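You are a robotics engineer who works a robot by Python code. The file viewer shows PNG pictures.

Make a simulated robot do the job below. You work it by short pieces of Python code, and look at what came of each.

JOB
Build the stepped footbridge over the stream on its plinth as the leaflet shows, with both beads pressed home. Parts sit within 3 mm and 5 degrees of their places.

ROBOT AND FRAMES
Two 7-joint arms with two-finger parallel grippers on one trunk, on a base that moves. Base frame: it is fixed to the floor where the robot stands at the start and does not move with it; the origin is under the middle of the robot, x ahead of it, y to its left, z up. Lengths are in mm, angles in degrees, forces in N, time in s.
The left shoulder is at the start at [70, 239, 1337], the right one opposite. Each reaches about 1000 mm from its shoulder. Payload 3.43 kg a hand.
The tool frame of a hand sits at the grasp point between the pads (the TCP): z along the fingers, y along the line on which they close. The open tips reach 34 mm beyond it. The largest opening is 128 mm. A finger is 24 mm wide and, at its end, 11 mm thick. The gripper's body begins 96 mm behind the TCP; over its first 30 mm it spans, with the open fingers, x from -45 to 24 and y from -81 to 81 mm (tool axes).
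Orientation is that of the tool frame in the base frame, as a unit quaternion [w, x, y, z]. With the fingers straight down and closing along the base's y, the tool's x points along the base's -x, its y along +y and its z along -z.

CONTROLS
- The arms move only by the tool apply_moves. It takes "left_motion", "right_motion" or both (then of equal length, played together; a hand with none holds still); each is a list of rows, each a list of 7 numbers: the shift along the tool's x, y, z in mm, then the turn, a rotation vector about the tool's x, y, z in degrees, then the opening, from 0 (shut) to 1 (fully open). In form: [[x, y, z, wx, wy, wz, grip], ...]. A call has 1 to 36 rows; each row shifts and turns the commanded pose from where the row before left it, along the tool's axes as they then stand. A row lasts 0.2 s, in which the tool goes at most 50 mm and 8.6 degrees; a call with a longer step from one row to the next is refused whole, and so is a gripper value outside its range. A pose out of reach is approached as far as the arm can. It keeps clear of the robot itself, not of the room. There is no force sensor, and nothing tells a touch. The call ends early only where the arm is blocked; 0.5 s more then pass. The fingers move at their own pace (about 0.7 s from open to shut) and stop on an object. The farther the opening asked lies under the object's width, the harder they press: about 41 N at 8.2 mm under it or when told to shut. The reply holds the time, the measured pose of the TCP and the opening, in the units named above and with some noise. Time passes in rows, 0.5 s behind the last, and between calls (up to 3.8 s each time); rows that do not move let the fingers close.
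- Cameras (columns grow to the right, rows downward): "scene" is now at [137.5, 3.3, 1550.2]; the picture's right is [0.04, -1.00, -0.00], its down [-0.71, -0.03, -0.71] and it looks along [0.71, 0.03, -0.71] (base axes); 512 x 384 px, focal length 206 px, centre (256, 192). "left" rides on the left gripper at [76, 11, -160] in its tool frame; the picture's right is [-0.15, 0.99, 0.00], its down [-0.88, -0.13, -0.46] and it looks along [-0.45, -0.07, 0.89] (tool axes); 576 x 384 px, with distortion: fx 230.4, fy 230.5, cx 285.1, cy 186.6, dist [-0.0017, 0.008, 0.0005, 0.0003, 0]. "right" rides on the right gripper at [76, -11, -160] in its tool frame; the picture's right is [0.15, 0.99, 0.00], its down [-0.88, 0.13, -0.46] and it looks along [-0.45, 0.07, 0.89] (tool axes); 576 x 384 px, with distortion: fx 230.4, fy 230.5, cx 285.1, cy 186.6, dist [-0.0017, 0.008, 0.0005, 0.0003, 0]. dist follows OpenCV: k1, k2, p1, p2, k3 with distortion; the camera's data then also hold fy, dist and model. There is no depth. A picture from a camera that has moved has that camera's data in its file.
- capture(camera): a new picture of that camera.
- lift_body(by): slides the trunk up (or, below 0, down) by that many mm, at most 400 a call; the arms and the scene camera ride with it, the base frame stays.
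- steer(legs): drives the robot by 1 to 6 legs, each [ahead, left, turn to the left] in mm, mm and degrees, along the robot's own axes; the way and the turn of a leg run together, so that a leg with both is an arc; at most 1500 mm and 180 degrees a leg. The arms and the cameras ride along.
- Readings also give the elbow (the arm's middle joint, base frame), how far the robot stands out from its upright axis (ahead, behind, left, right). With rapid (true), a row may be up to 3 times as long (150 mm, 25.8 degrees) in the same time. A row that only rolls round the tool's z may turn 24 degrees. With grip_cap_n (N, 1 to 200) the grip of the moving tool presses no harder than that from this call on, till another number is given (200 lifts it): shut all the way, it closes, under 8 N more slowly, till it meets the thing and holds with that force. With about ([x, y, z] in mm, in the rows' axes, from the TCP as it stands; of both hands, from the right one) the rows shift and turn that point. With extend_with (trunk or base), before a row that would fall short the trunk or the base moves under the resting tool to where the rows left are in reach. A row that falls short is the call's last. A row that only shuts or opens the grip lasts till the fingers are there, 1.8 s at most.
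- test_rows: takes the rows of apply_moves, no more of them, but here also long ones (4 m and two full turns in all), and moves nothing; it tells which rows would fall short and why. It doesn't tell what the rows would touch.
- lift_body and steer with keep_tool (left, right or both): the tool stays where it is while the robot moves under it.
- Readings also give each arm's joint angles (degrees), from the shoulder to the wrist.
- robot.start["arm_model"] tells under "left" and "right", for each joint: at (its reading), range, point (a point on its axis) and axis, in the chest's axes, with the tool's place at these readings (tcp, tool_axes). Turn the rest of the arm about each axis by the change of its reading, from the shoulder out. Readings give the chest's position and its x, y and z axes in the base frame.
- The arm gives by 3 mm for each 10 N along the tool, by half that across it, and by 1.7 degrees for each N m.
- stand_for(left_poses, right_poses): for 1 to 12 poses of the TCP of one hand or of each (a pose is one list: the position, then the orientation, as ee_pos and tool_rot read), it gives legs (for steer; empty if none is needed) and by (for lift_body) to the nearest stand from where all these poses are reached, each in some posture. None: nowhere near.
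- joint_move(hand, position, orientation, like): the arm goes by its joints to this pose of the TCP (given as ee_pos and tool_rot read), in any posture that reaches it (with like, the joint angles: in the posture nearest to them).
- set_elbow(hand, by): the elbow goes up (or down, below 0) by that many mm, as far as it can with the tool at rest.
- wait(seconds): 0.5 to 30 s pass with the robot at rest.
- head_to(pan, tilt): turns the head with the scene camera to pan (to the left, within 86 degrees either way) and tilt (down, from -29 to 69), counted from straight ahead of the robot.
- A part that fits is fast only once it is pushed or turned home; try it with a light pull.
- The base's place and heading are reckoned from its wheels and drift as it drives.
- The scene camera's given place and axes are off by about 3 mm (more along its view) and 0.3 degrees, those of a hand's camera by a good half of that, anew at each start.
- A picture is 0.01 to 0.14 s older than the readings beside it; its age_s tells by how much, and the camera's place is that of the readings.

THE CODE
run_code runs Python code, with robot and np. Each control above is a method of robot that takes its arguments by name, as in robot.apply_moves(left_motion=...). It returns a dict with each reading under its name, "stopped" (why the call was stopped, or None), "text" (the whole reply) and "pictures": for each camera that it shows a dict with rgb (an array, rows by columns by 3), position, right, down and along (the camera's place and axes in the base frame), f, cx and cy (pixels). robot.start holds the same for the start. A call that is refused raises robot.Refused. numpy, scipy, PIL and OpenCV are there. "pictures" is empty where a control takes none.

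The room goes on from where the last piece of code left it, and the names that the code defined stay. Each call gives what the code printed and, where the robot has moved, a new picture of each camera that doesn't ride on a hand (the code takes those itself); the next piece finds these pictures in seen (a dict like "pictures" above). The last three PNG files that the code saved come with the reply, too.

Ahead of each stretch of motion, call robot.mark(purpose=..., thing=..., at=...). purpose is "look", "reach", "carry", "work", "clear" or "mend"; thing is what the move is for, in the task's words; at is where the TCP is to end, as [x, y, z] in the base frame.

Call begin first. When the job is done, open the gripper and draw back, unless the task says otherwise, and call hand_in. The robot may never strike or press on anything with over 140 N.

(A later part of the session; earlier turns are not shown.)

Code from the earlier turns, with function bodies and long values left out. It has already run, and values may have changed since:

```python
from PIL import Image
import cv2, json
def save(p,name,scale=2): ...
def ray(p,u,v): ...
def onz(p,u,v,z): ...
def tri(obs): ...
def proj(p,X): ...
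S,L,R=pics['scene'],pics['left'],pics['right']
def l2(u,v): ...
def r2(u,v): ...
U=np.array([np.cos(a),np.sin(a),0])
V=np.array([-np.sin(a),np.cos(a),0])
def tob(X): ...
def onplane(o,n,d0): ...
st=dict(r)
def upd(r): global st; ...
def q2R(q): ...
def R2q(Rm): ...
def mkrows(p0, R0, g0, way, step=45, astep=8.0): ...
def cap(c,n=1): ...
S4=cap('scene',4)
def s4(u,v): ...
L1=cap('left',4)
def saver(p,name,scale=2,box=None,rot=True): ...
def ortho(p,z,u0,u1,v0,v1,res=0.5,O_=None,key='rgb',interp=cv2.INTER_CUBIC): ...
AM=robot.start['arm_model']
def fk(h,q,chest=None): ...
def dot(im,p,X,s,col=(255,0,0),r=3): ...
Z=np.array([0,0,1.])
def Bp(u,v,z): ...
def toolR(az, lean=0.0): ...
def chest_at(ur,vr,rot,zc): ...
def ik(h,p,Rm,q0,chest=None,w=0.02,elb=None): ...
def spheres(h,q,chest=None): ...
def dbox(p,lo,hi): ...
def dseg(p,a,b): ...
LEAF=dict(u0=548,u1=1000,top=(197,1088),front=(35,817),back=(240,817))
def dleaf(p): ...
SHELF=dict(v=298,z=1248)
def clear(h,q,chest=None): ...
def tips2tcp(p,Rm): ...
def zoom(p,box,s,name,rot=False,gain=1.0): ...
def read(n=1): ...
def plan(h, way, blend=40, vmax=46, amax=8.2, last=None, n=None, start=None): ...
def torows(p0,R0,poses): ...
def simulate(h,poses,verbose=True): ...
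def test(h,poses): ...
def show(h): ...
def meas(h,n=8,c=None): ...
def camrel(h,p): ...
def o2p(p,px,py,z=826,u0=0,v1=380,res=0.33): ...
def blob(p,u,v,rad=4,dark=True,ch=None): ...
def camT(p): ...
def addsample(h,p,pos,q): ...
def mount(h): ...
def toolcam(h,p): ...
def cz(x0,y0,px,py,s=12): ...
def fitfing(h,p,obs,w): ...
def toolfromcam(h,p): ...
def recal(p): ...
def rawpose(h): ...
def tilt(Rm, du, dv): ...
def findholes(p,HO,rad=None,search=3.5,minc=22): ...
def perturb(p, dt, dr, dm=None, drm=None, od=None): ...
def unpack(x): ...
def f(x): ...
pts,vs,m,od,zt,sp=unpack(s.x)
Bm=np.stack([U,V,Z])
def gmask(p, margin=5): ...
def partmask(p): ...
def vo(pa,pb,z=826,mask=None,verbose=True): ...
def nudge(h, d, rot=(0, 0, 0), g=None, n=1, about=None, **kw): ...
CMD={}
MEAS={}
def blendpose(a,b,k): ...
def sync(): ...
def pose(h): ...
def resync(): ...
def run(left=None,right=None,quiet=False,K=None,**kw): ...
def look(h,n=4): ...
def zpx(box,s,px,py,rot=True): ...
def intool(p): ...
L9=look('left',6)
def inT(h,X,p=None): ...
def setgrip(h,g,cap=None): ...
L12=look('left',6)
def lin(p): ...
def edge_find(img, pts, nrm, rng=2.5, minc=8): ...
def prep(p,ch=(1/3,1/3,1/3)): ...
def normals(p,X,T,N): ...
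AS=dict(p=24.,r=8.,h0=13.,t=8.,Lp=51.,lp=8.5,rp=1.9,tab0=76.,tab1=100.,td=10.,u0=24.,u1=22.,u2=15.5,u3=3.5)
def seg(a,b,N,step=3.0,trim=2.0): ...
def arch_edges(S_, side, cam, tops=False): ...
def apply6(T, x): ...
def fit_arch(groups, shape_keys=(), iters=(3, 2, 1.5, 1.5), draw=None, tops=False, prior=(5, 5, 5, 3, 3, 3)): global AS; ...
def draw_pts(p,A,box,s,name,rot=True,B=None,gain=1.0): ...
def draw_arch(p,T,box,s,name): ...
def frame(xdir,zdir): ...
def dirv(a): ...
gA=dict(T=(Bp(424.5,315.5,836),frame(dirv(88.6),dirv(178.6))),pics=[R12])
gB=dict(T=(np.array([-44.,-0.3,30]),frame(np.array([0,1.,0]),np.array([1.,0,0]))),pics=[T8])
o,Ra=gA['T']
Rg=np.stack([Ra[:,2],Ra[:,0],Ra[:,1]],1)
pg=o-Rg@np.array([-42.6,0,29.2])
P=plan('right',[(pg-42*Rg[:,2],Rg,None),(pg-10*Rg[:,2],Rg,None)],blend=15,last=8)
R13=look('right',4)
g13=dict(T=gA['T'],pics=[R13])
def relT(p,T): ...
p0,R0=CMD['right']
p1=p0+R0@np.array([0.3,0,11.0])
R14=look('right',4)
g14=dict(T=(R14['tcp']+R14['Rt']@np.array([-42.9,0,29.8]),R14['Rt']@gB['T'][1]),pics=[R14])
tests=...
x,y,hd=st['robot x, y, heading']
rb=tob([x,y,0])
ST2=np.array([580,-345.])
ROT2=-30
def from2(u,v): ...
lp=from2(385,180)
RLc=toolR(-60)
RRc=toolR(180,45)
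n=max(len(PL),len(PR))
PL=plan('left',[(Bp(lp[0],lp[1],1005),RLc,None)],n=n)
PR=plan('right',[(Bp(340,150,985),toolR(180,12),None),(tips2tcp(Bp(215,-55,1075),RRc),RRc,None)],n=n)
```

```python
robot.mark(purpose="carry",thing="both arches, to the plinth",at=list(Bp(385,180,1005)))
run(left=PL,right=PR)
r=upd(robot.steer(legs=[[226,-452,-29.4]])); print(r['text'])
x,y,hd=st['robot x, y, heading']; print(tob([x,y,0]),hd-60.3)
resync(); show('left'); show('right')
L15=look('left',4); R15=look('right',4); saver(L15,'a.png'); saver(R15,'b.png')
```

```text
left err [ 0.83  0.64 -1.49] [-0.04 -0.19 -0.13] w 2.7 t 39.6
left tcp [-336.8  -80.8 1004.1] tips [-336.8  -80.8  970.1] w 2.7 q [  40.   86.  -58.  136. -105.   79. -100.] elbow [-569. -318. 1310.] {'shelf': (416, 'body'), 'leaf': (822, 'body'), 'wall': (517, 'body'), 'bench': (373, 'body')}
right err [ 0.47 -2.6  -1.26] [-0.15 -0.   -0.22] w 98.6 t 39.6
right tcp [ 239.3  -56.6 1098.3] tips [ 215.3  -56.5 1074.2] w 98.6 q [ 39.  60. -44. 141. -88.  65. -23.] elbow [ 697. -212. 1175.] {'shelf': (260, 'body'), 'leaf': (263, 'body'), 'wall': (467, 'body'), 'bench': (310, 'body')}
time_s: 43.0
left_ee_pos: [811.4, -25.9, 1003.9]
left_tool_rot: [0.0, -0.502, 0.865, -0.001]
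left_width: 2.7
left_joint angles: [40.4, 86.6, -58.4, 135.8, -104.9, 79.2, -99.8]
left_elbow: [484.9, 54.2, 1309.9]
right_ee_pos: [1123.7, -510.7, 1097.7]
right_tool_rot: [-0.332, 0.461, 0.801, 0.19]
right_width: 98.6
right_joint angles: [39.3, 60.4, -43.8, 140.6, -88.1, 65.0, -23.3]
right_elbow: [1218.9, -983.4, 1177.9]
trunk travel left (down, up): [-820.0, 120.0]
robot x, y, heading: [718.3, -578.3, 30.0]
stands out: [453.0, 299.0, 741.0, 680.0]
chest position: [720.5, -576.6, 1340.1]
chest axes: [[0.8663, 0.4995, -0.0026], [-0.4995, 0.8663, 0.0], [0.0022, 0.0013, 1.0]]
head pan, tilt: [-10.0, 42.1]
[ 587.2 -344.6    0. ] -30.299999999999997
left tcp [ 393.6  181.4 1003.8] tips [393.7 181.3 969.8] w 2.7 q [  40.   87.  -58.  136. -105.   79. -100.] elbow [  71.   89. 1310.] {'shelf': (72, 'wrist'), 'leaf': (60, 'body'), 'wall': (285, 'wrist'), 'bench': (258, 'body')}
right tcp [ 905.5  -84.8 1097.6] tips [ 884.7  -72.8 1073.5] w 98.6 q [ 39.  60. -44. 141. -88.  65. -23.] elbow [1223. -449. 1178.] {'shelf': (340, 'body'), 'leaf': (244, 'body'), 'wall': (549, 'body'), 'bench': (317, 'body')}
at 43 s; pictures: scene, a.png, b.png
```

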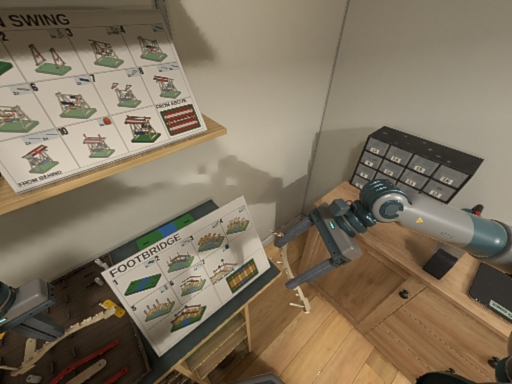

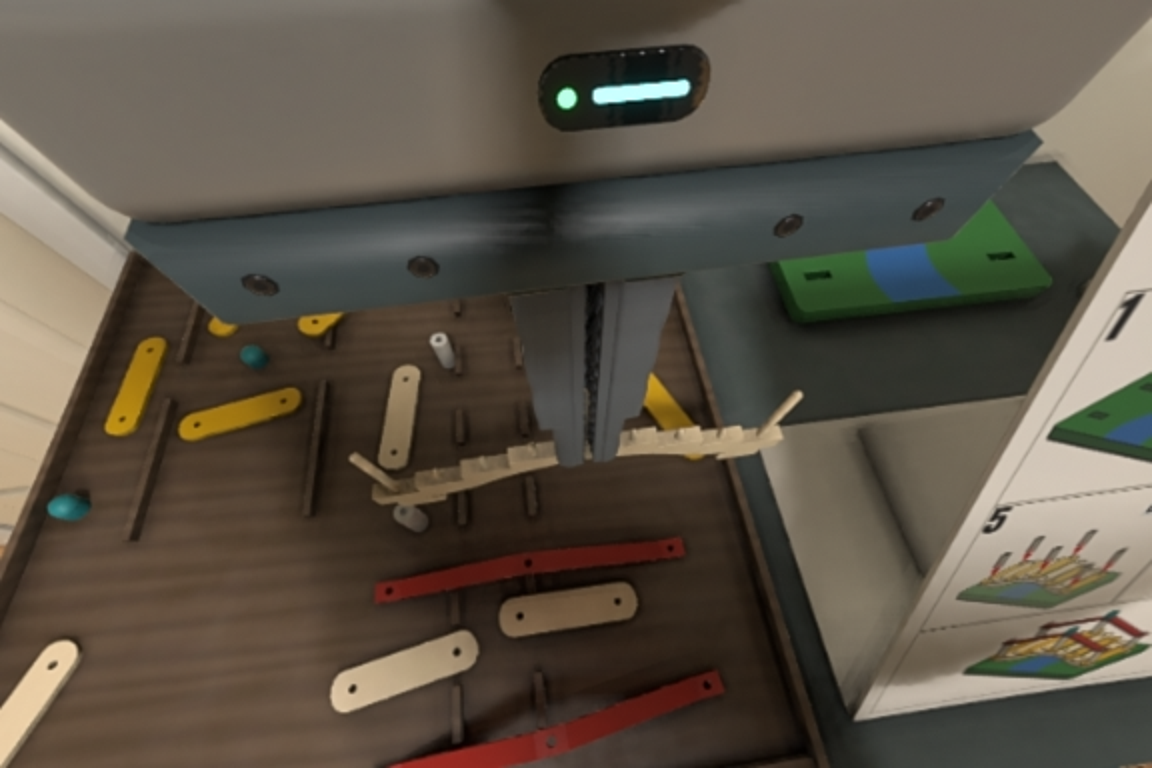

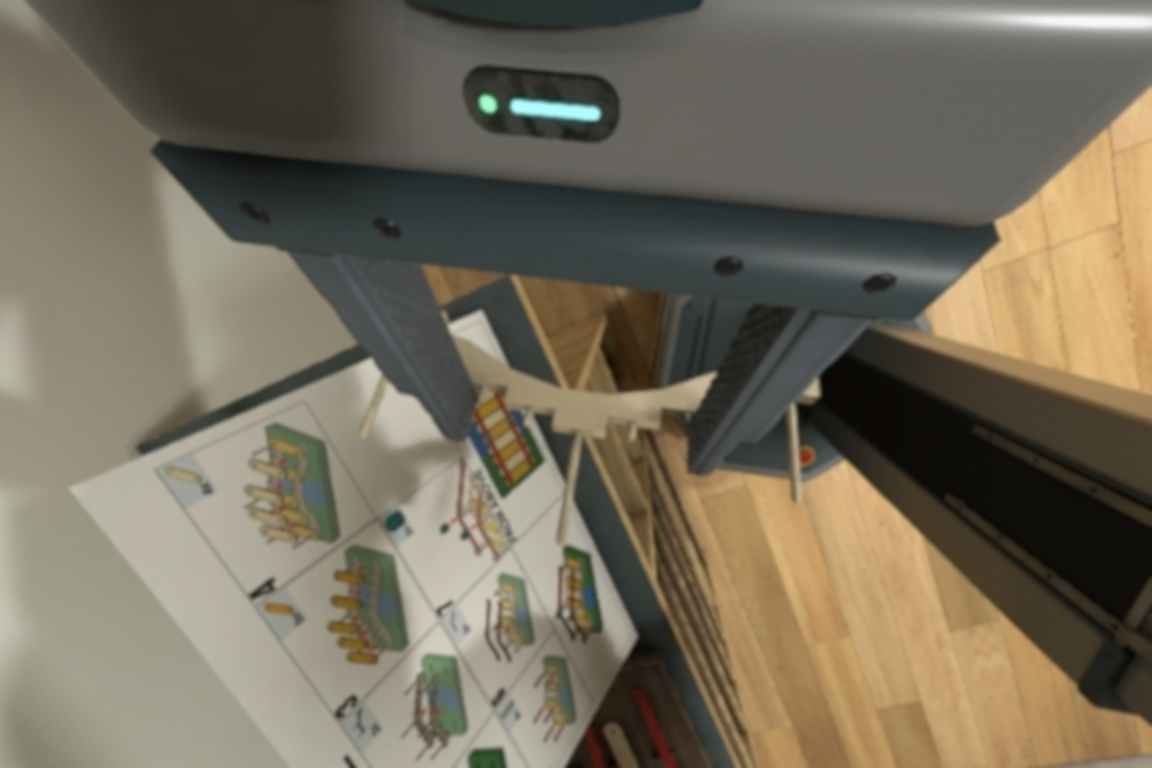

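```python
S15=cap('scene',8); R15=look('right',10); L15=look('left',8)
def rect(p,corners,W=1400,H=1000):
    src=np.array([ray(p,*c)[1] for c in corners]); 
    Hm=cv2.getPerspectiveTransform(np.array(corners,np.float32),np.array([[0,0],[W,0],[W,H],[0,H]],np.float32))
    return cv2.warpPerspective(p['rgbf'].astype(np.float32),Hm,(W,H),flags=cv2.INTER_CUBIC)
def rr(px,py): return (575.5-px/2,383.5-py/2)
for n,uv in dict(TR=(69,488),BR=(482,310),BL=(639,637)).items():
    pass
TRp,e1=tri([(R15,)+rr(69,488),(S15,244.5,195.5)]); BRp,e2=tri([(R15,)+rr(482,310),(S15,271.5,265.5)]); BLp,e3=tri([(R15,)+rr(639,637),(S15,159,356),(L15,)+rr(855,721)])
print(tob(TRp),e1,tob(BRp),e2,tob(BLp),e3)
TLp=TRp+BLp-BRp; print(tob(TLp), proj(S15,TLp))
a=rect(R15,proj(R15,[TLp,TRp,BRp,BLp]).tolist())
a=a+1.0*(a-cv2.GaussianBlur(a,(0,0),5))
Image.fromarray(np.clip(a*1.3,0,255).astype(np.uint8)).save('a.png')
a=rect(S15,proj(S15,[TLp,TRp,BRp,BLp]).tolist()); Image.fromarray(np.clip(a*1.2,0,255).astype(np.uint8)).save('b.png')
zoom(L15,(0,20,130,250),6,'c.png',True,1.2)
```

```text
[ 958.1  164.1 1094.8] [0.3, 0.3] [955.6  17.2 853.3] [1.9, 1.9] [537.3  32.5 828.1] [1.0, 1.3, 0.7]
[ 539.8  179.4 1069.6] [[104.9 276.3]]
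at 43 s; pictures: a.png, b.png, c.png
```

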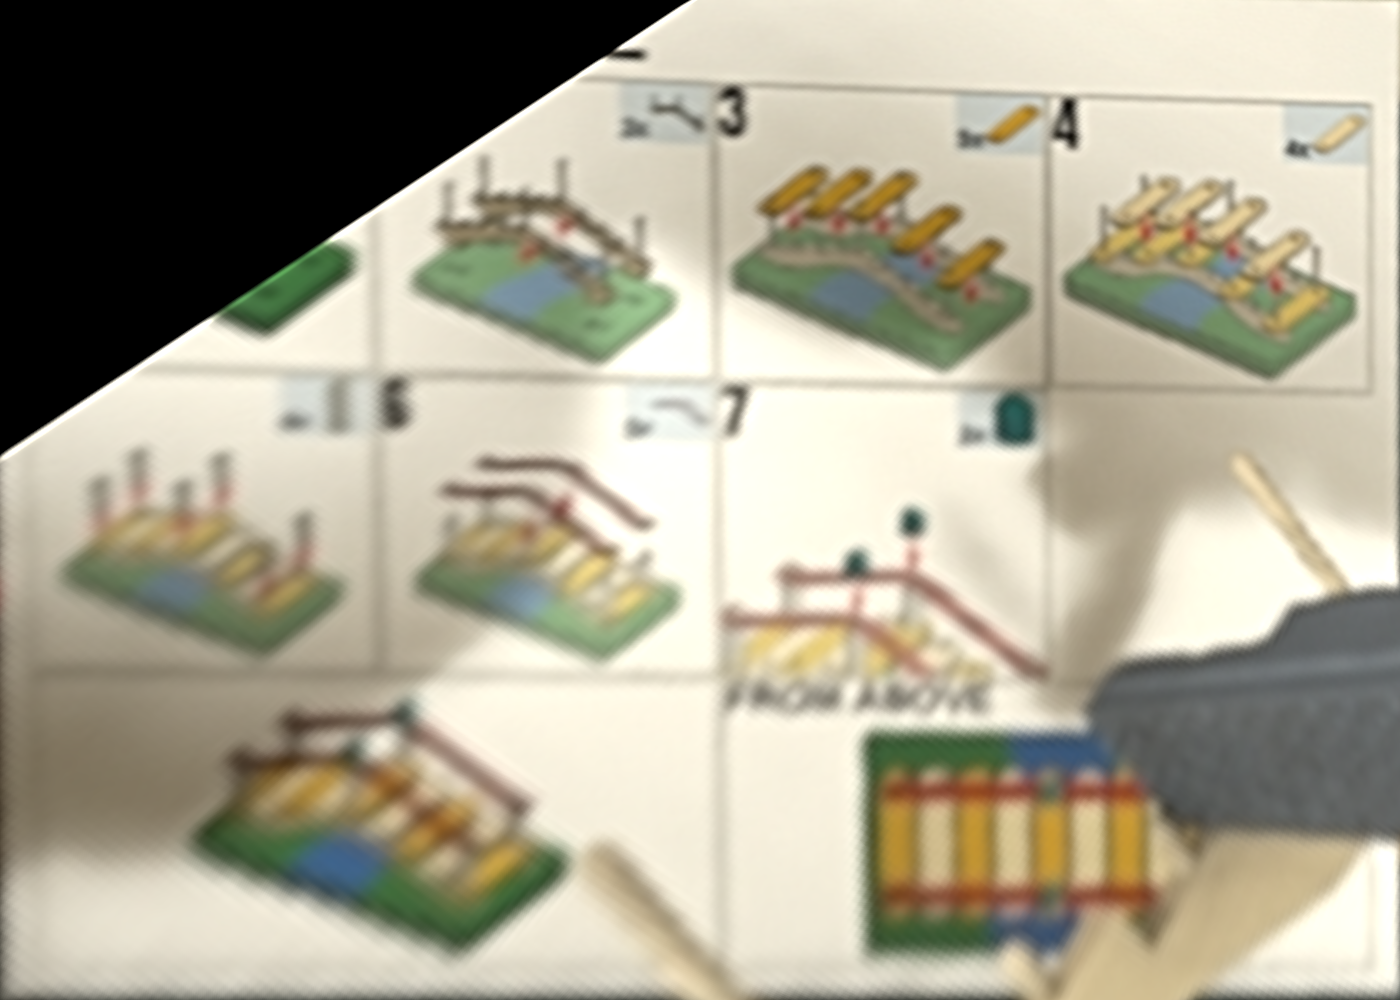

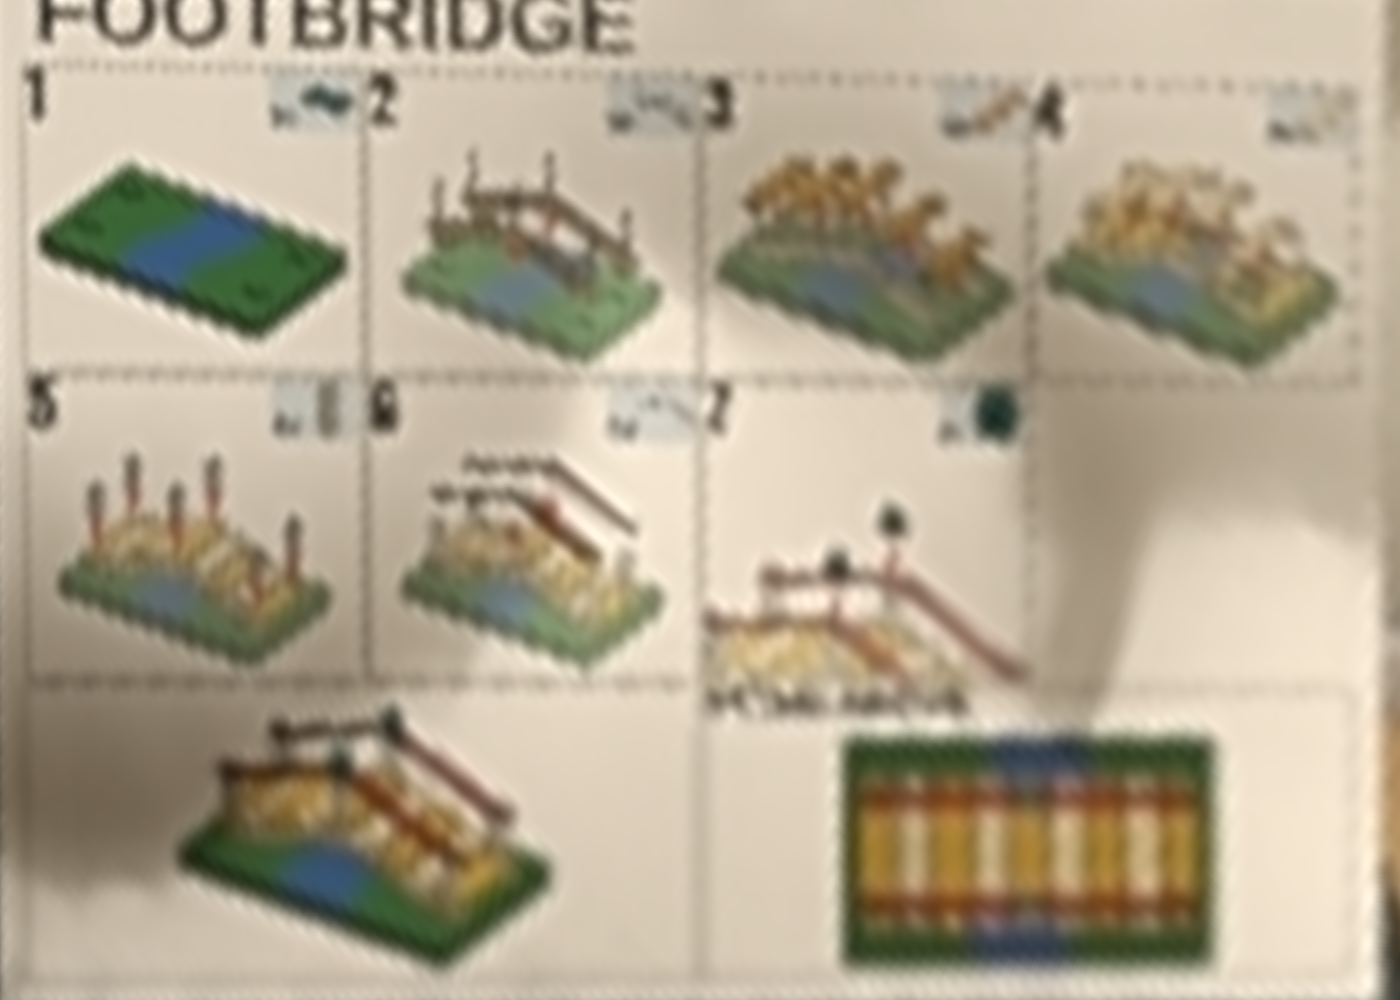

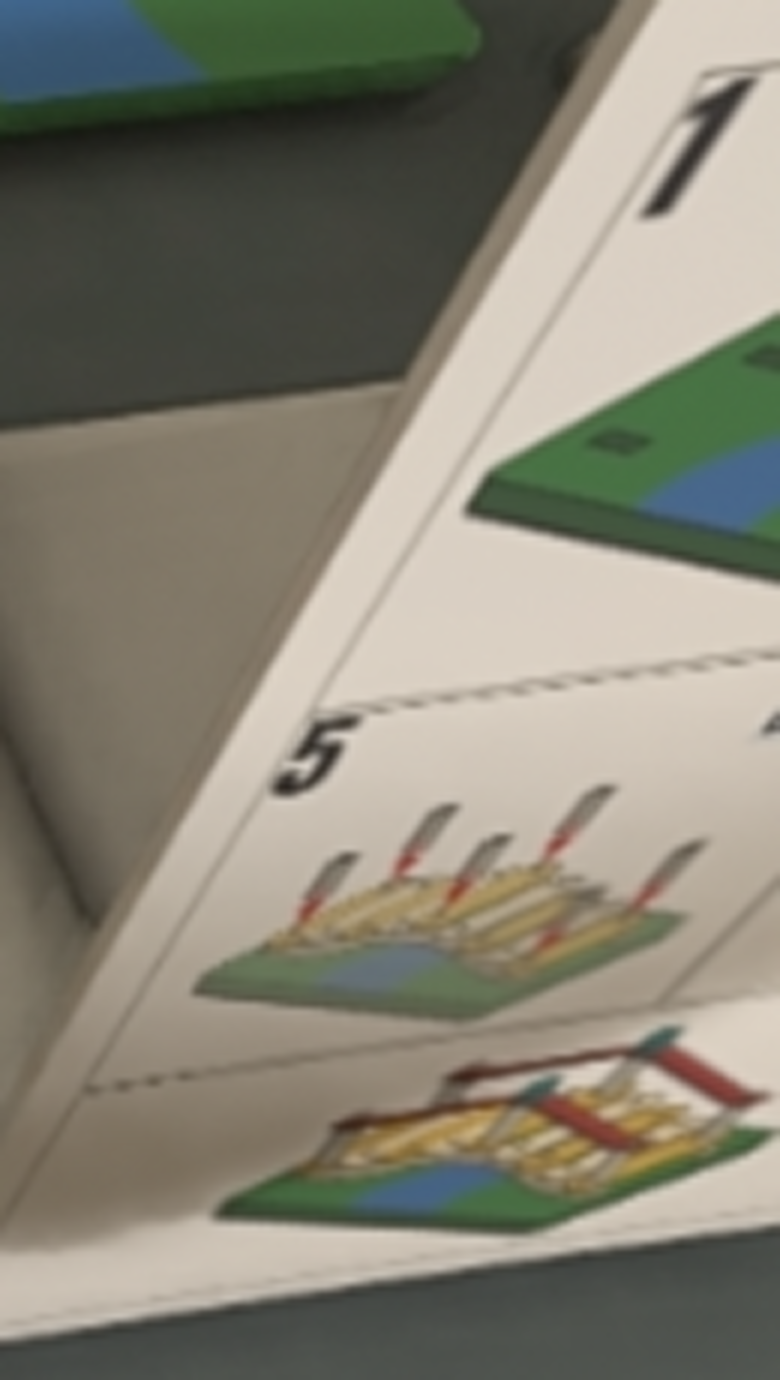

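```python
robot.mark(purpose="look",thing="plinth and shelf",at=list(CMD['left'][0]))
upd(robot.head_to(pan=42,tilt=36))
S16=cap('scene',6); save(S16,'a.png',3)
def ov(px,py): return (px*0.5,540-py*0.5)
HO={'Y1a':ov(223,480),'Y1b':ov(350,456),'Y2a':ov(105,453),'Y2b':ov(113,323),'Y3a':ov(226,279),'Y3b':ov(275,160),'Y4a':ov(409,302),'Y4b':ov(476,211),'Y5b':ov(939,509),'C1b':ov(73,913),'C2a':ov(490,879),'C2b':ov(619,859),'C3a':ov(531,573),'C3b':ov(546,444),'C4a':ov(720,828),'C4b':ov(837,831),'R1a':ov(530,773),'R1c':ov(921,777),'R2a':ov(539,976),'R2c':ov(927,943)}
HO={k:v+(825.7,) for k,v in HO.items()}
o9=findholes(L9,HO,search=2)
HO={k:tuple(tob(onz(L9,*o9[k],829.5))) for k in o9}; HO['C1a']=(60.5,142.5,829.5)
o15=findholes(L15,HO,search=7)
for k in HO:
    print(k,np.array(HO[k]), tob(onz(L15,*o15[k],829.5))-np.array(HO[k]) if k in o15 else '')
Image.fromarray(ortho(L15,829.5,0,1020,0,540,0.68)).save('b.png')
```

```text
Y1a [110.2 297.8 829.5] [-5.5 -6.5  0. ]
Y1b [173.2 309.4 829.5] [-5.  -6.5  0. ]
Y2a [ 52.1 311.4 829.5] [-5.3 -6.7  0. ]
Y2b [ 55.8 375.7 829.5] [-5.2 -6.9  0. ]
Y3a [111.7 397.5 829.5] 
Y3b [136.3 456.6 829.5] 
Y4a [202.1 386.  829.5] 
Y4b [235.8 431.  829.5] 
Y5b [464.9 283.7 829.5] 
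C1b [ 35.8  83.5 829.5] 
C2a [242.5  99.8 829.5] [-4.2 -5.7  0. ]
C2b [306.3 110.  829.5] [-4.5 -5.6  0. ]
C3a [262.8 251.5 829.5] [-5.1 -5.9  0. ]
C3b [270.4 315.7 829.5] [-5.4 -6.5  0. ]
C4a [356.7 125.4 829.5] [-13.7  -6.5   0. ]
C4b [414.6 123.3 829.5] [-6.7 -5.2  0. ]
R2a [266.4  52.1 829.5] 
C1a [ 60.5 142.5 829.5] [-3.8 -6.7  0. ]
at 45 s; pictures: scene, a.png, b.png
```

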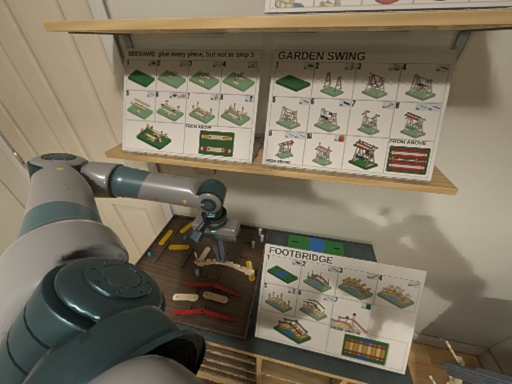

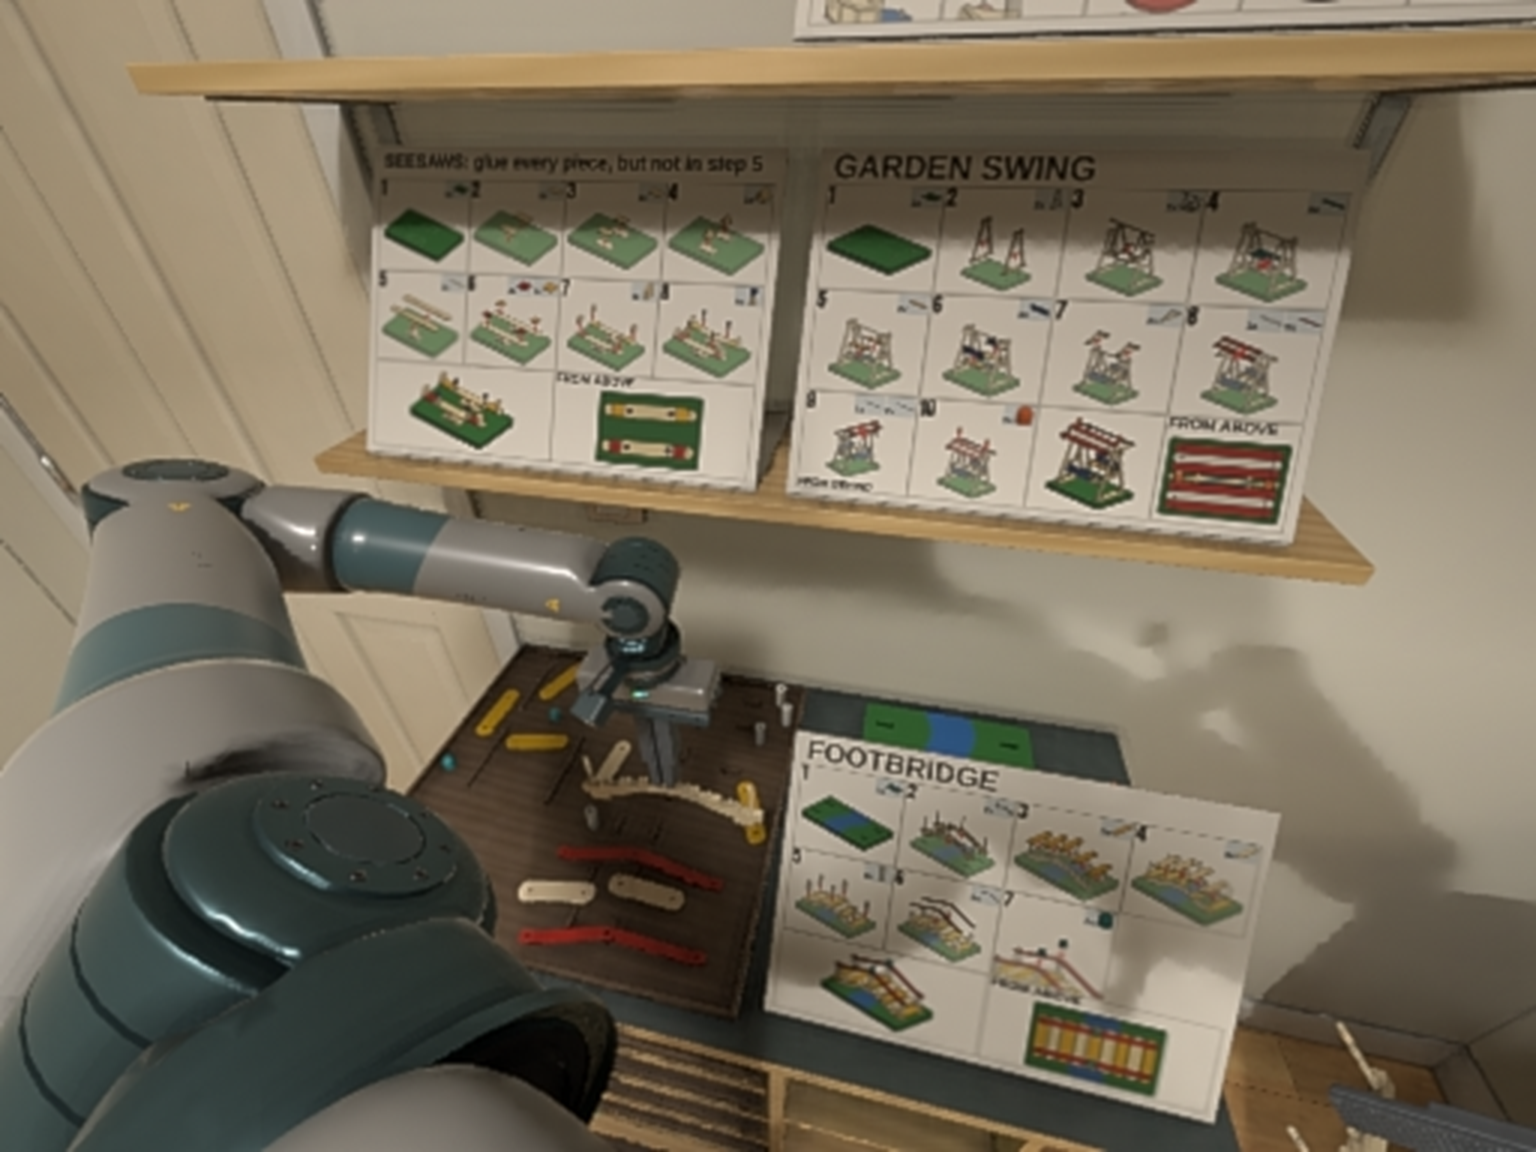

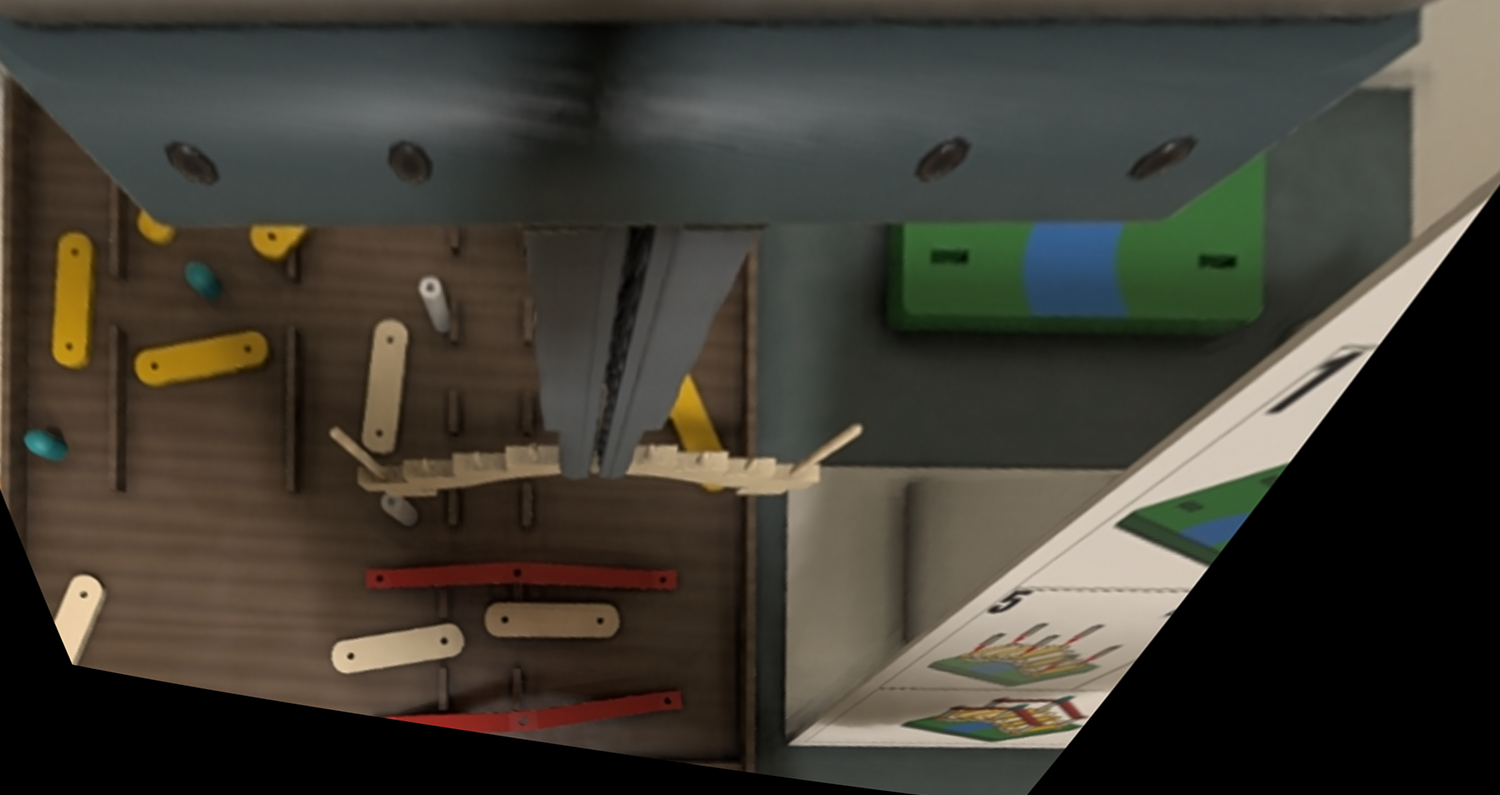

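```python
def shifted(p,du,dv):
    q=dict(p); q['position']=p['position']+du*U+dv*V
    if 'tcp' in q: q['tcp']=p['tcp']+du*U+dv*V
    return q
S4s=shifted(S4,-5,-6.3); L9s=shifted(L9,-5,-6.3); L1s=shifted(recal(L1),-5,-6.3)
Ss=shifted(perturb(S,np.zeros(3),np.zeros(3),od=od),-5,-6.3)
def sx(p,u,v,s=3): return (p,(u+.5)/s-.5,(v+.5)/s-.5)
for n,obs in [('shelf FL bot',[sx(S4s,559,411),sx(S16,322,473),sx(Ss,440,472)]),('shelf FL top',[sx(S4s,553,397),sx(S16,314,459)]),('FR top',[sx(S4s,1421,329),sx(S16,1374,569),sx(Ss,937,178)]),('FR bot',[sx(S4s,1414,342),sx(S16,1367,584),sx(Ss,934,187)]),('shelf BL',[sx(S4s,566,316),sx(Ss,290,385)]),('frame',[sx(S4s,722,433),sx(S16,589,520)]),('frame2',[sx(S4s,777,430),sx(S16,646,523)]),('leafTL',[sx(S4s,1057,547),sx(S16,798,732),sx(Ss,858,408)]),('leafTR',[sx(S4s,1371,516),sx(S16,1281,813),sx(Ss,962,311)]),('c4',[sx(S4s,1143,529),sx(S16,1117,733),sx(Ss,812,394)]),('plinthBL',[sx(S4s,973,551),sx(S16,866,705),sx(Ss,737,464)])]:
    X,e=tri(obs); print(n,tob(X),e)
print('wall/floor',tob(onz(*sx(S16,1300,1018),0)),tob(onz(*sx(S16,1300,1040),0)))
zoom(S,(85,105,175,175),12,'a.png') if 'rgbf' in S else Image.fromarray(S['rgb']).crop((85,105,175,175)).resize((1080,840),Image.BICUBIC).save('a.png')
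for uv in [(310,408),(345,425),(385,485),(372,487),(388,455)]:
    print(uv,[tob(onplane(sx(Ss,*uv),U,uu)) for uu in (50,)])
def astool(p):
    q=intool(p); q['Rt']=np.eye(3); q['tcp']=np.zeros(3); return q
TL12=astool(L12); TL12['tops']=True; TL15=astool(L15); TL15['tops']=True
gL=dict(T=(np.array([0,0,84.]),frame(np.array([0,1.,0]),np.array([0,0,-1.]))),pics=[TL15])
draw_arch(TL15,gL['T'],(170,110,410,200),6,'b.png')
```

```text
shelf FL bot [  -0.5  288.3 1264.2] [3.9, 4.2, 5.9]
shelf FL top [   1.7  280.4 1280.9] [0.1, 0.1]
FR top [ 973.3  258.9 1288.5] [1.4, 2.0, 1.3]
FR bot [ 979.   262.2 1272.8] [3.0, 2.0, 1.2]
shelf BL [   3.1  491.5 1284.3] [0.5, 0.5]
frame [ 185.3  489.3 1107. ] [1.4, 1.4]
frame2 [ 267.8  499.7 1101.8] [2.1, 2.1]
leafTL [ 542.5  178.3 1092.1] [1.6, 0.9, 1.7]
leafTR [ 958.   167.  1093.1] [3.4, 6.0, 3.1]
c4 [980.2 480.6 829. ] [1.4, 7.2, 5.7]
plinthBL [609.1 440.8 861. ] [0.9, 0.5, 0.9]
wall/floor [1618.3  526.8   -0. ] [1599.2  482.1    0. ]
(310, 408) [array([  50. ,  614.1, 1201.7])]
(345, 425) [array([  50. ,  551.2, 1200.5])]
(385, 485) [array([  50. ,  533.8, 1129. ])]
(372, 487) [array([  50. ,  570.2, 1112. ])]
(388, 455) [array([  50. ,  489.6, 1184.6])]
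at 45 s; pictures: a.png, b.png
```

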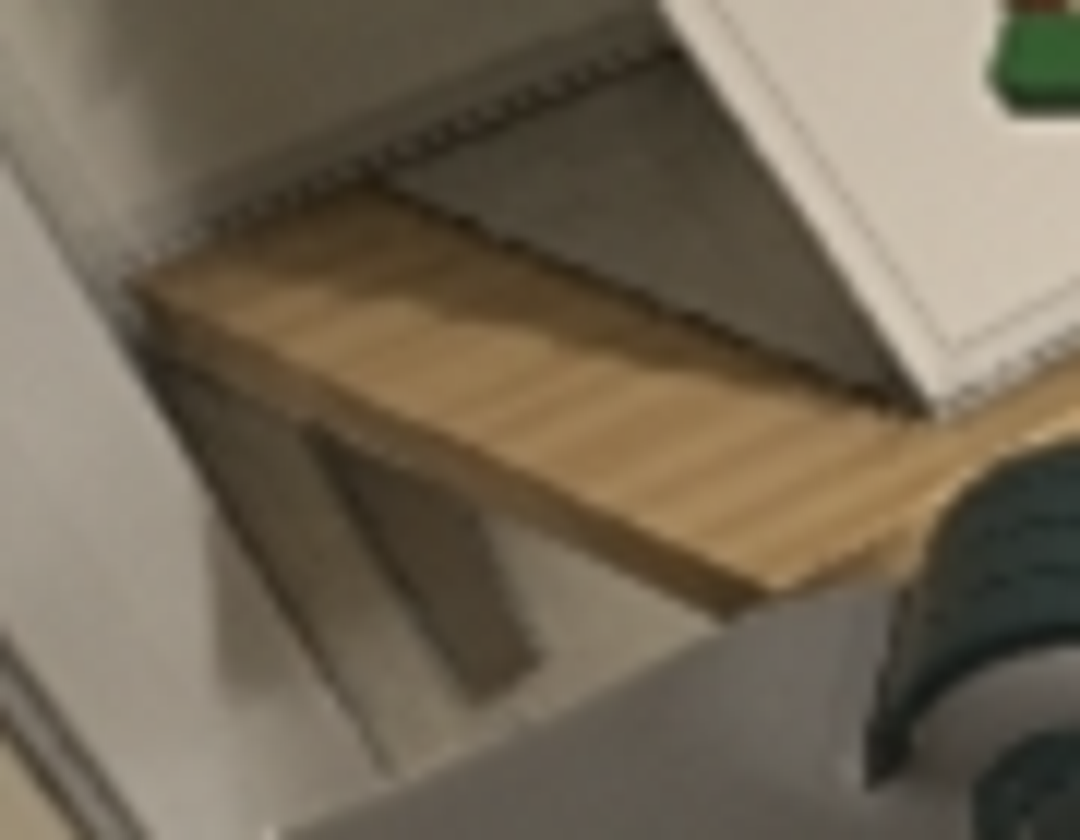

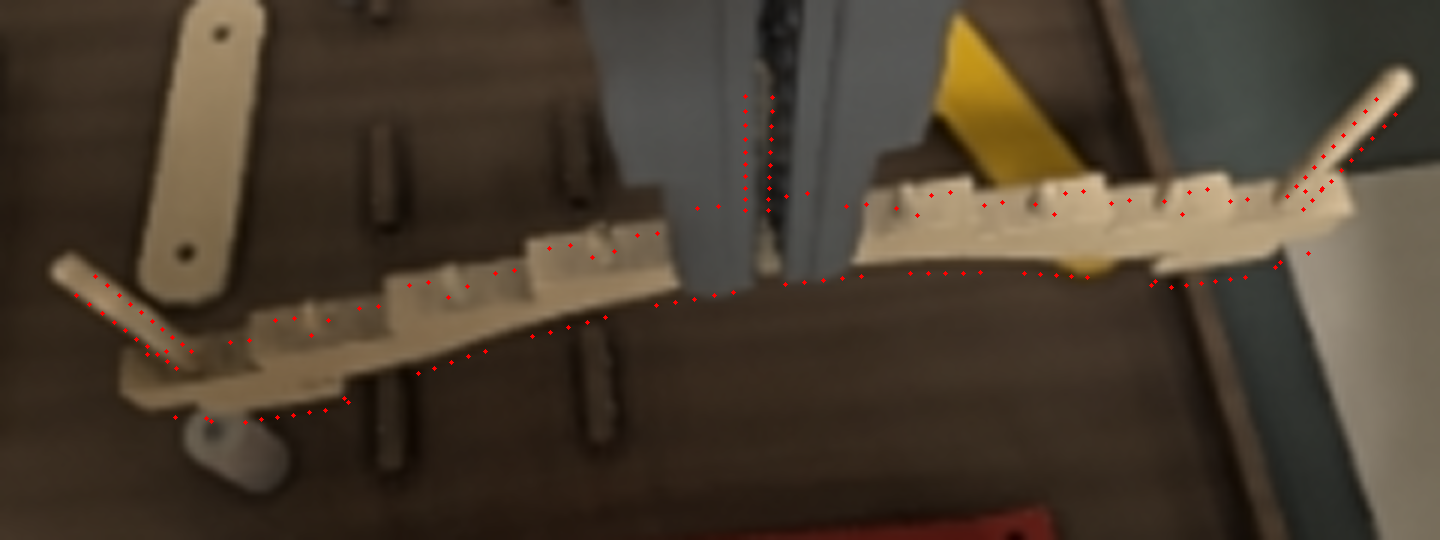

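```python
print('upper brackets',tob(onplane(sx(S16,1372,150),V,500)),tob(onplane(sx(S16,1400,110),V,500)),tob(onplane(sx(S16,385,125),V,500)))
print('lower right',tob(onplane(sx(S4s,1215,362),V,500)),tob(onplane(sx(S4s,610,410),V,500)))
AS.update(r=8.0,h0=12.0,Lp=50.,lp=8.)
gL=dict(T=(np.array([-1.5,0,83.]),frame(np.array([0,1.,0]),np.array([0,0,-1.]))),pics=[TL15])
fit_arch([gL],('t',),iters=(2.5,2,1.5,1.5))
with np.printoptions(precision=3): print(gL['T'],AS['t'])
draw_arch(TL15,gL['T'],(170,110,410,200),6,'b.png')
gL2=dict(T=gL['T'],pics=[TL12]); fit_arch([gL2],(),iters=(1.5,1.5))
with np.printoptions(precision=3): print(gL2['T'])
draw_arch(TL12,gL2['T'],(170,110,410,200),6,'a.png')
LEAF.update(u0=537,u1=962,top=(182,1092),front=(30,822),back=(225,822)); SHELF.update(v=280,z=1252); WALLV=498
Rn=toolR(-90.6)
way=[(Bp(500,300,970),Rn,None),(Bp(640,345,952),Rn,None),(Bp(732,385,950),Rn,None)]
P=plan('left',way); simulate('left',P)
```

```text
upper brackets [ 961.1  500.  1548.8] [ 967.5  500.  1575.3] [  33.8  500.  1566.7]
lower right [ 977.   500.  1147.7] [  33.5  500.  1153.5]
n [109] med 0.10110892131202526 bias [0.24] sd [0.1  0.13 0.35 0.17 0.2  0.07]
(array([-1.648, -0.074, 81.069]), array([[ 0.004,  1.   ,  0.012],
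       [ 1.   , -0.004,  0.004],
       [ 0.004,  0.012, -1.   ]])) 7.444491392077229
n [93] med 0.10054117228336529 bias [0.13] sd [0.11 0.11 0.31 0.14 0.23 0.07]
(array([-1.458,  0.586, 80.922]), array([[ 0.006,  1.   ,  0.014],
       [ 1.   , -0.006, -0.003],
       [-0.003,  0.014, -1.   ]]))
left 11 rows; end q [  63.   30.  -65.   75. -115.   94. -112.] elbow [ 427.  232. 1178.] {'shelf': (-6, 'wrist', 2), 'leaf': (28, 'body', 1), 'wall': (67, 'wrist', 10), 'bench': (203, 'body', 9)}
at 45 s; pictures: b.png, a.png
```

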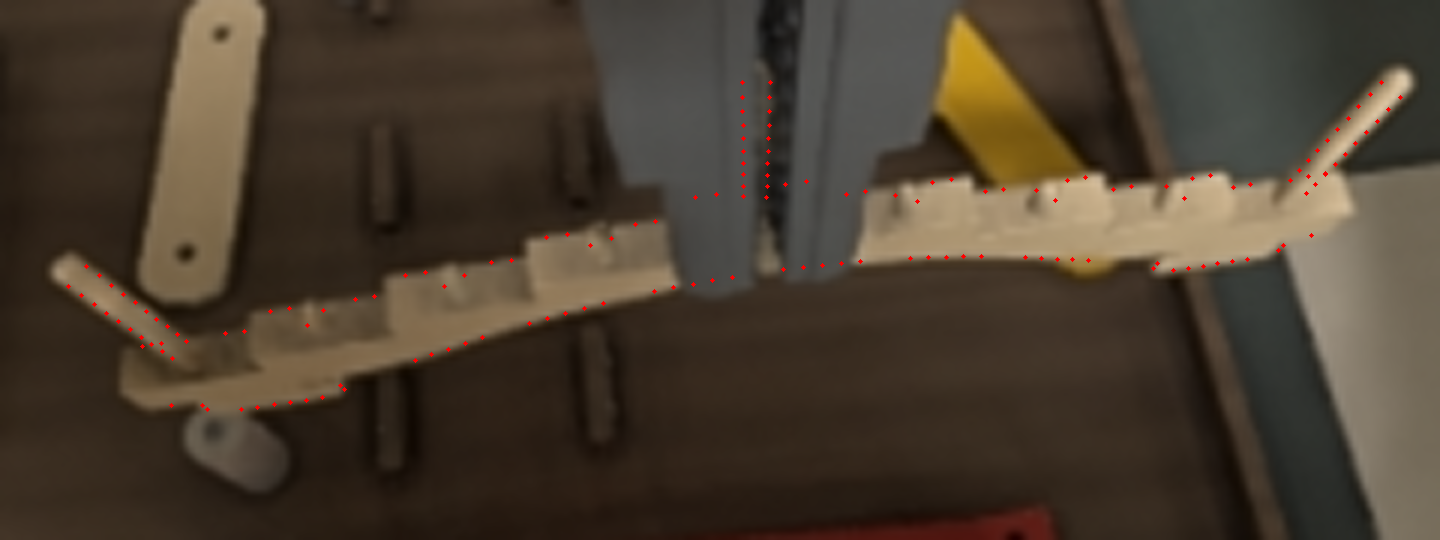

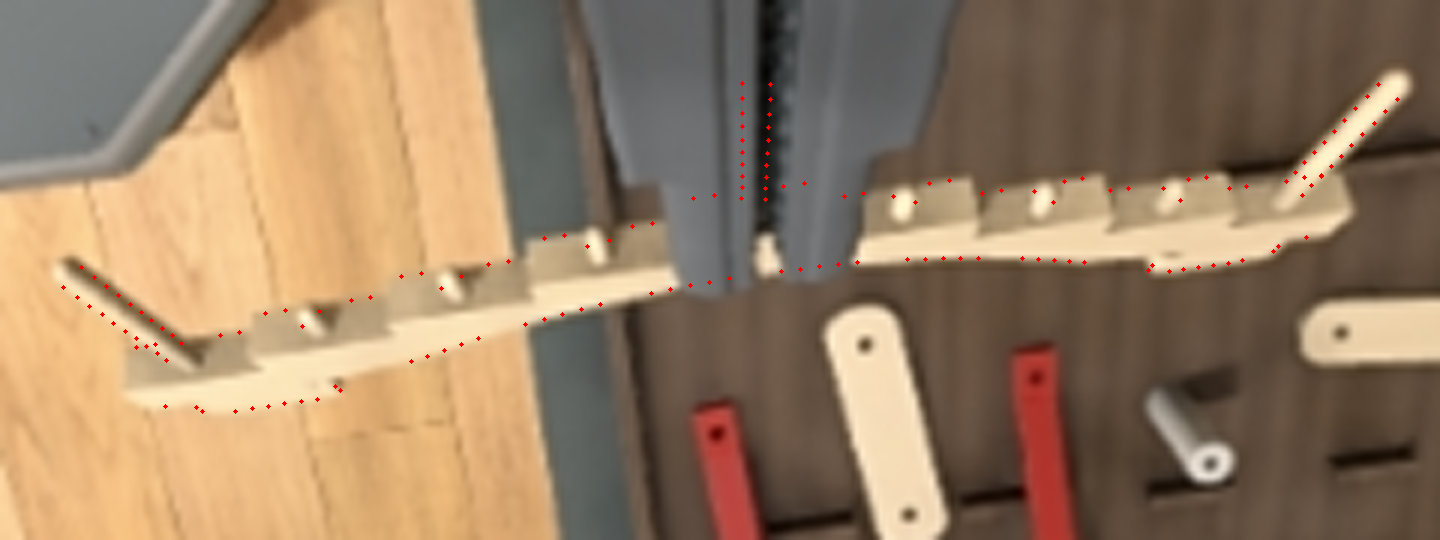

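```python
def spheres(h,q,chest=None):
    t,Rt,pts,axs=fk(h,q,chest)
    sp=[]
    e3=pts[2]+axs[2]*((pts[3]-pts[2])@axs[2]); e5=pts[4]+axs[4]*((pts[3]-pts[4])@axs[4])
    for s in np.linspace(0.2,1,9): sp.append((pts[1]+(e3-pts[1])*s,58,'upper'))
    sp.append((pts[3],62,'elbow'))
    for s in np.linspace(0,0.9,10): sp.append((e5+(pts[5]-e5)*s,50-12*s,'fore'))
    for s in(-12,12): sp.append((pts[5]+s*axs[5],38,'wrist'))
    for zz in(-200,-170): sp.append((t+Rt@np.array([0,0,zz]),42,'flange'))
    for yy in(-71,-35,0,35,71):
        for xx in(-35,14):
            for zz in(-106,-140): sp.append((t+Rt@np.array([xx,yy,zz]),10,'body'))
    sp.append((t+Rt@np.array([82,11 if h=='left' else -11,-172]),32,'cam'))
    return sp
def trace(h,P,q=None):
    q=np.array(st[h+'_joint angles']) if q is None else q
    t,Rt,_,_=fk(h,st[h+'_joint angles']); off=MEAS[h][0]-t
    for i,(p,Rm,g) in enumerate(P):
        q,e=ik(h,p-off,Rm,q); print(i,tob(p).round(),q.round(),'' if e<1 else 'SHORT %.0f'%e,tob(fk(h,q)[2][3]).round(),{k:v for k,v in clear(h,q).items() if v[0]<60})
    return q
way=[(Bp(425,245,960),Rn,None),(Bp(490,315,950),Rn,None),(Bp(620,338,950),Rn,None),(Bp(732,385,950),Rn,None)]
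P=plan('left',way,blend=30); q=trace('left',P); test('left',P)
```

```text
0 [401. 196. 994.] [  41.   84.  -58.  133. -105.   80. -101.]  [  79.  100. 1296.] {'shelf': (40, 'wrist'), 'leaf': (59, 'body')}
1 [414. 223. 975.] [  41.   80.  -59.  127. -107.   81. -103.]  [  96.  115. 1272.] {'shelf': (24, 'wrist'), 'leaf': (49, 'body')}
2 [436. 256. 959.] [  43.   74.  -59.  121. -108.   83. -106.]  [ 121.  134. 1245.] {'shelf': (20, 'wrist'), 'leaf': (51, 'body')}
3 [465. 288. 954.] [  46.   68.  -59.  114. -108.   86. -108.]  [ 152.  154. 1223.] {'shelf': (18, 'fore')}
4 [498. 314. 950.] [  49.   63.  -60.  108. -109.   89. -109.]  [ 187.  174. 1206.] {'shelf': (20, 'fore'), 'leaf': (46, 'cam')}
5 [540. 324. 950.] [  52.   57.  -61.  105. -110.   91. -108.]  [ 226.  191. 1191.] {'shelf': (25, 'fore'), 'leaf': (34, 'cam')}
6 [582. 331. 950.] [  54.   51.  -61.  101. -111.   93. -107.]  [ 265.  205. 1181.] {'shelf': (27, 'wrist'), 'leaf': (40, 'cam')}
7 [624. 341. 950.] [  56.   46.  -62.   96. -113.   94. -107.]  [ 307.  216. 1174.] {'shelf': (27, 'wrist'), 'leaf': (49, 'cam')}
8 [664. 357. 950.] [  59.   40.  -63.   89. -114.   95. -108.]  [ 350.  225. 1173.] {'shelf': (27, 'wrist')}
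9 [699. 371. 950.] [  61.   35.  -64.   82. -114.   94. -110.]  [ 389.  230. 1174.] {'shelf': (27, 'wrist')}
10 [720. 380. 950.] [  62.   32.  -64.   77. -115.   94. -111.]  [ 413.  232. 1176.] {'shelf': (27, 'wrist')}
11 [732. 385. 950.] [  63.   30.  -65.   75. -115.   94. -112.]  [ 427.  233. 1178.] {'shelf': (26, 'elbow')}
every row is in reach
at 45 s; pictures: scene
```

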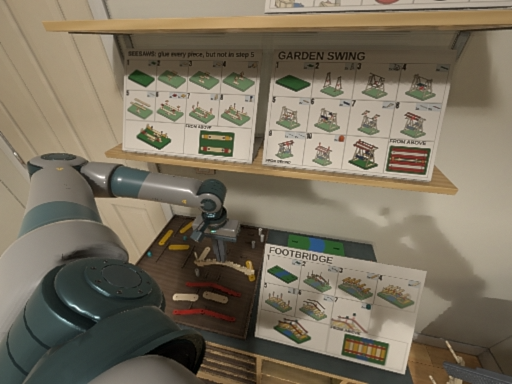

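```python
robot.mark(purpose="carry",thing="first arch, into the plinth's far slots",at=list(Bp(732,418,924)))
P=plan('left',[(Bp(418,232,960),Rn,None),(Bp(475,305,950),Rn,None)],blend=25)
run(left=P)
L17=look('left',4); saver(L17,'a.png')
P=plan('left',[(Bp(530,330,950),Rn,None),(Bp(630,342,950),Rn,None),(Bp(732,388,948),Rn,None)],blend=30); q=trace('left',P)
```

```text
left err [-0.73 -1.39  0.43] [ 0.02 -0.03  0.  ] w 2.7 t 46.5
left tcp [474.6 304.2 950.3] tips [474.6 304.2 916.3] w 2.7 q [  46.   66.  -58.  111. -109.   87. -110.] elbow [ 163.  162. 1212.] {'shelf': (19, 'fore'), 'leaf': (58, 'cam'), 'wall': (149, 'wrist'), 'bench': (213, 'body')}
0 [493. 313. 950.] [  48.   63.  -58.  109. -109.   89. -110.]  [ 184.  170. 1204.] {'shelf': (21, 'fore'), 'leaf': (48, 'cam')}
1 [528. 327. 950.] [  50.   58.  -59.  105. -110.   91. -109.]  [ 218.  186. 1192.] {'shelf': (24, 'fore'), 'leaf': (39, 'cam')}
2 [572. 335. 950.] [  53.   52.  -60.  101. -112.   93. -108.]  [ 260.  202. 1180.] {'shelf': (26, 'wrist'), 'leaf': (43, 'cam')}
3 [618. 341. 950.] [  55.   46.  -61.   96. -113.   95. -107.]  [ 303.  214. 1172.] {'shelf': (26, 'wrist'), 'leaf': (49, 'cam')}
4 [661. 356. 949.] [  58.   40.  -62.   89. -114.   95. -108.]  [ 349.  223. 1169.] {'shelf': (27, 'wrist')}
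5 [698. 373. 949.] [  60.   35.  -63.   82. -115.   95. -110.]  [ 390.  229. 1171.] {'shelf': (28, 'wrist')}
6 [719. 382. 948.] [  62.   32.  -63.   77. -116.   95. -112.]  [ 415.  231. 1173.] {'shelf': (28, 'wrist')}
7 [732. 388. 948.] [  63.   30.  -64.   74. -116.   94. -113.]  [ 430.  231. 1175.] {'shelf': (28, 'wrist')}
at 46 s; pictures: scene, a.png
```

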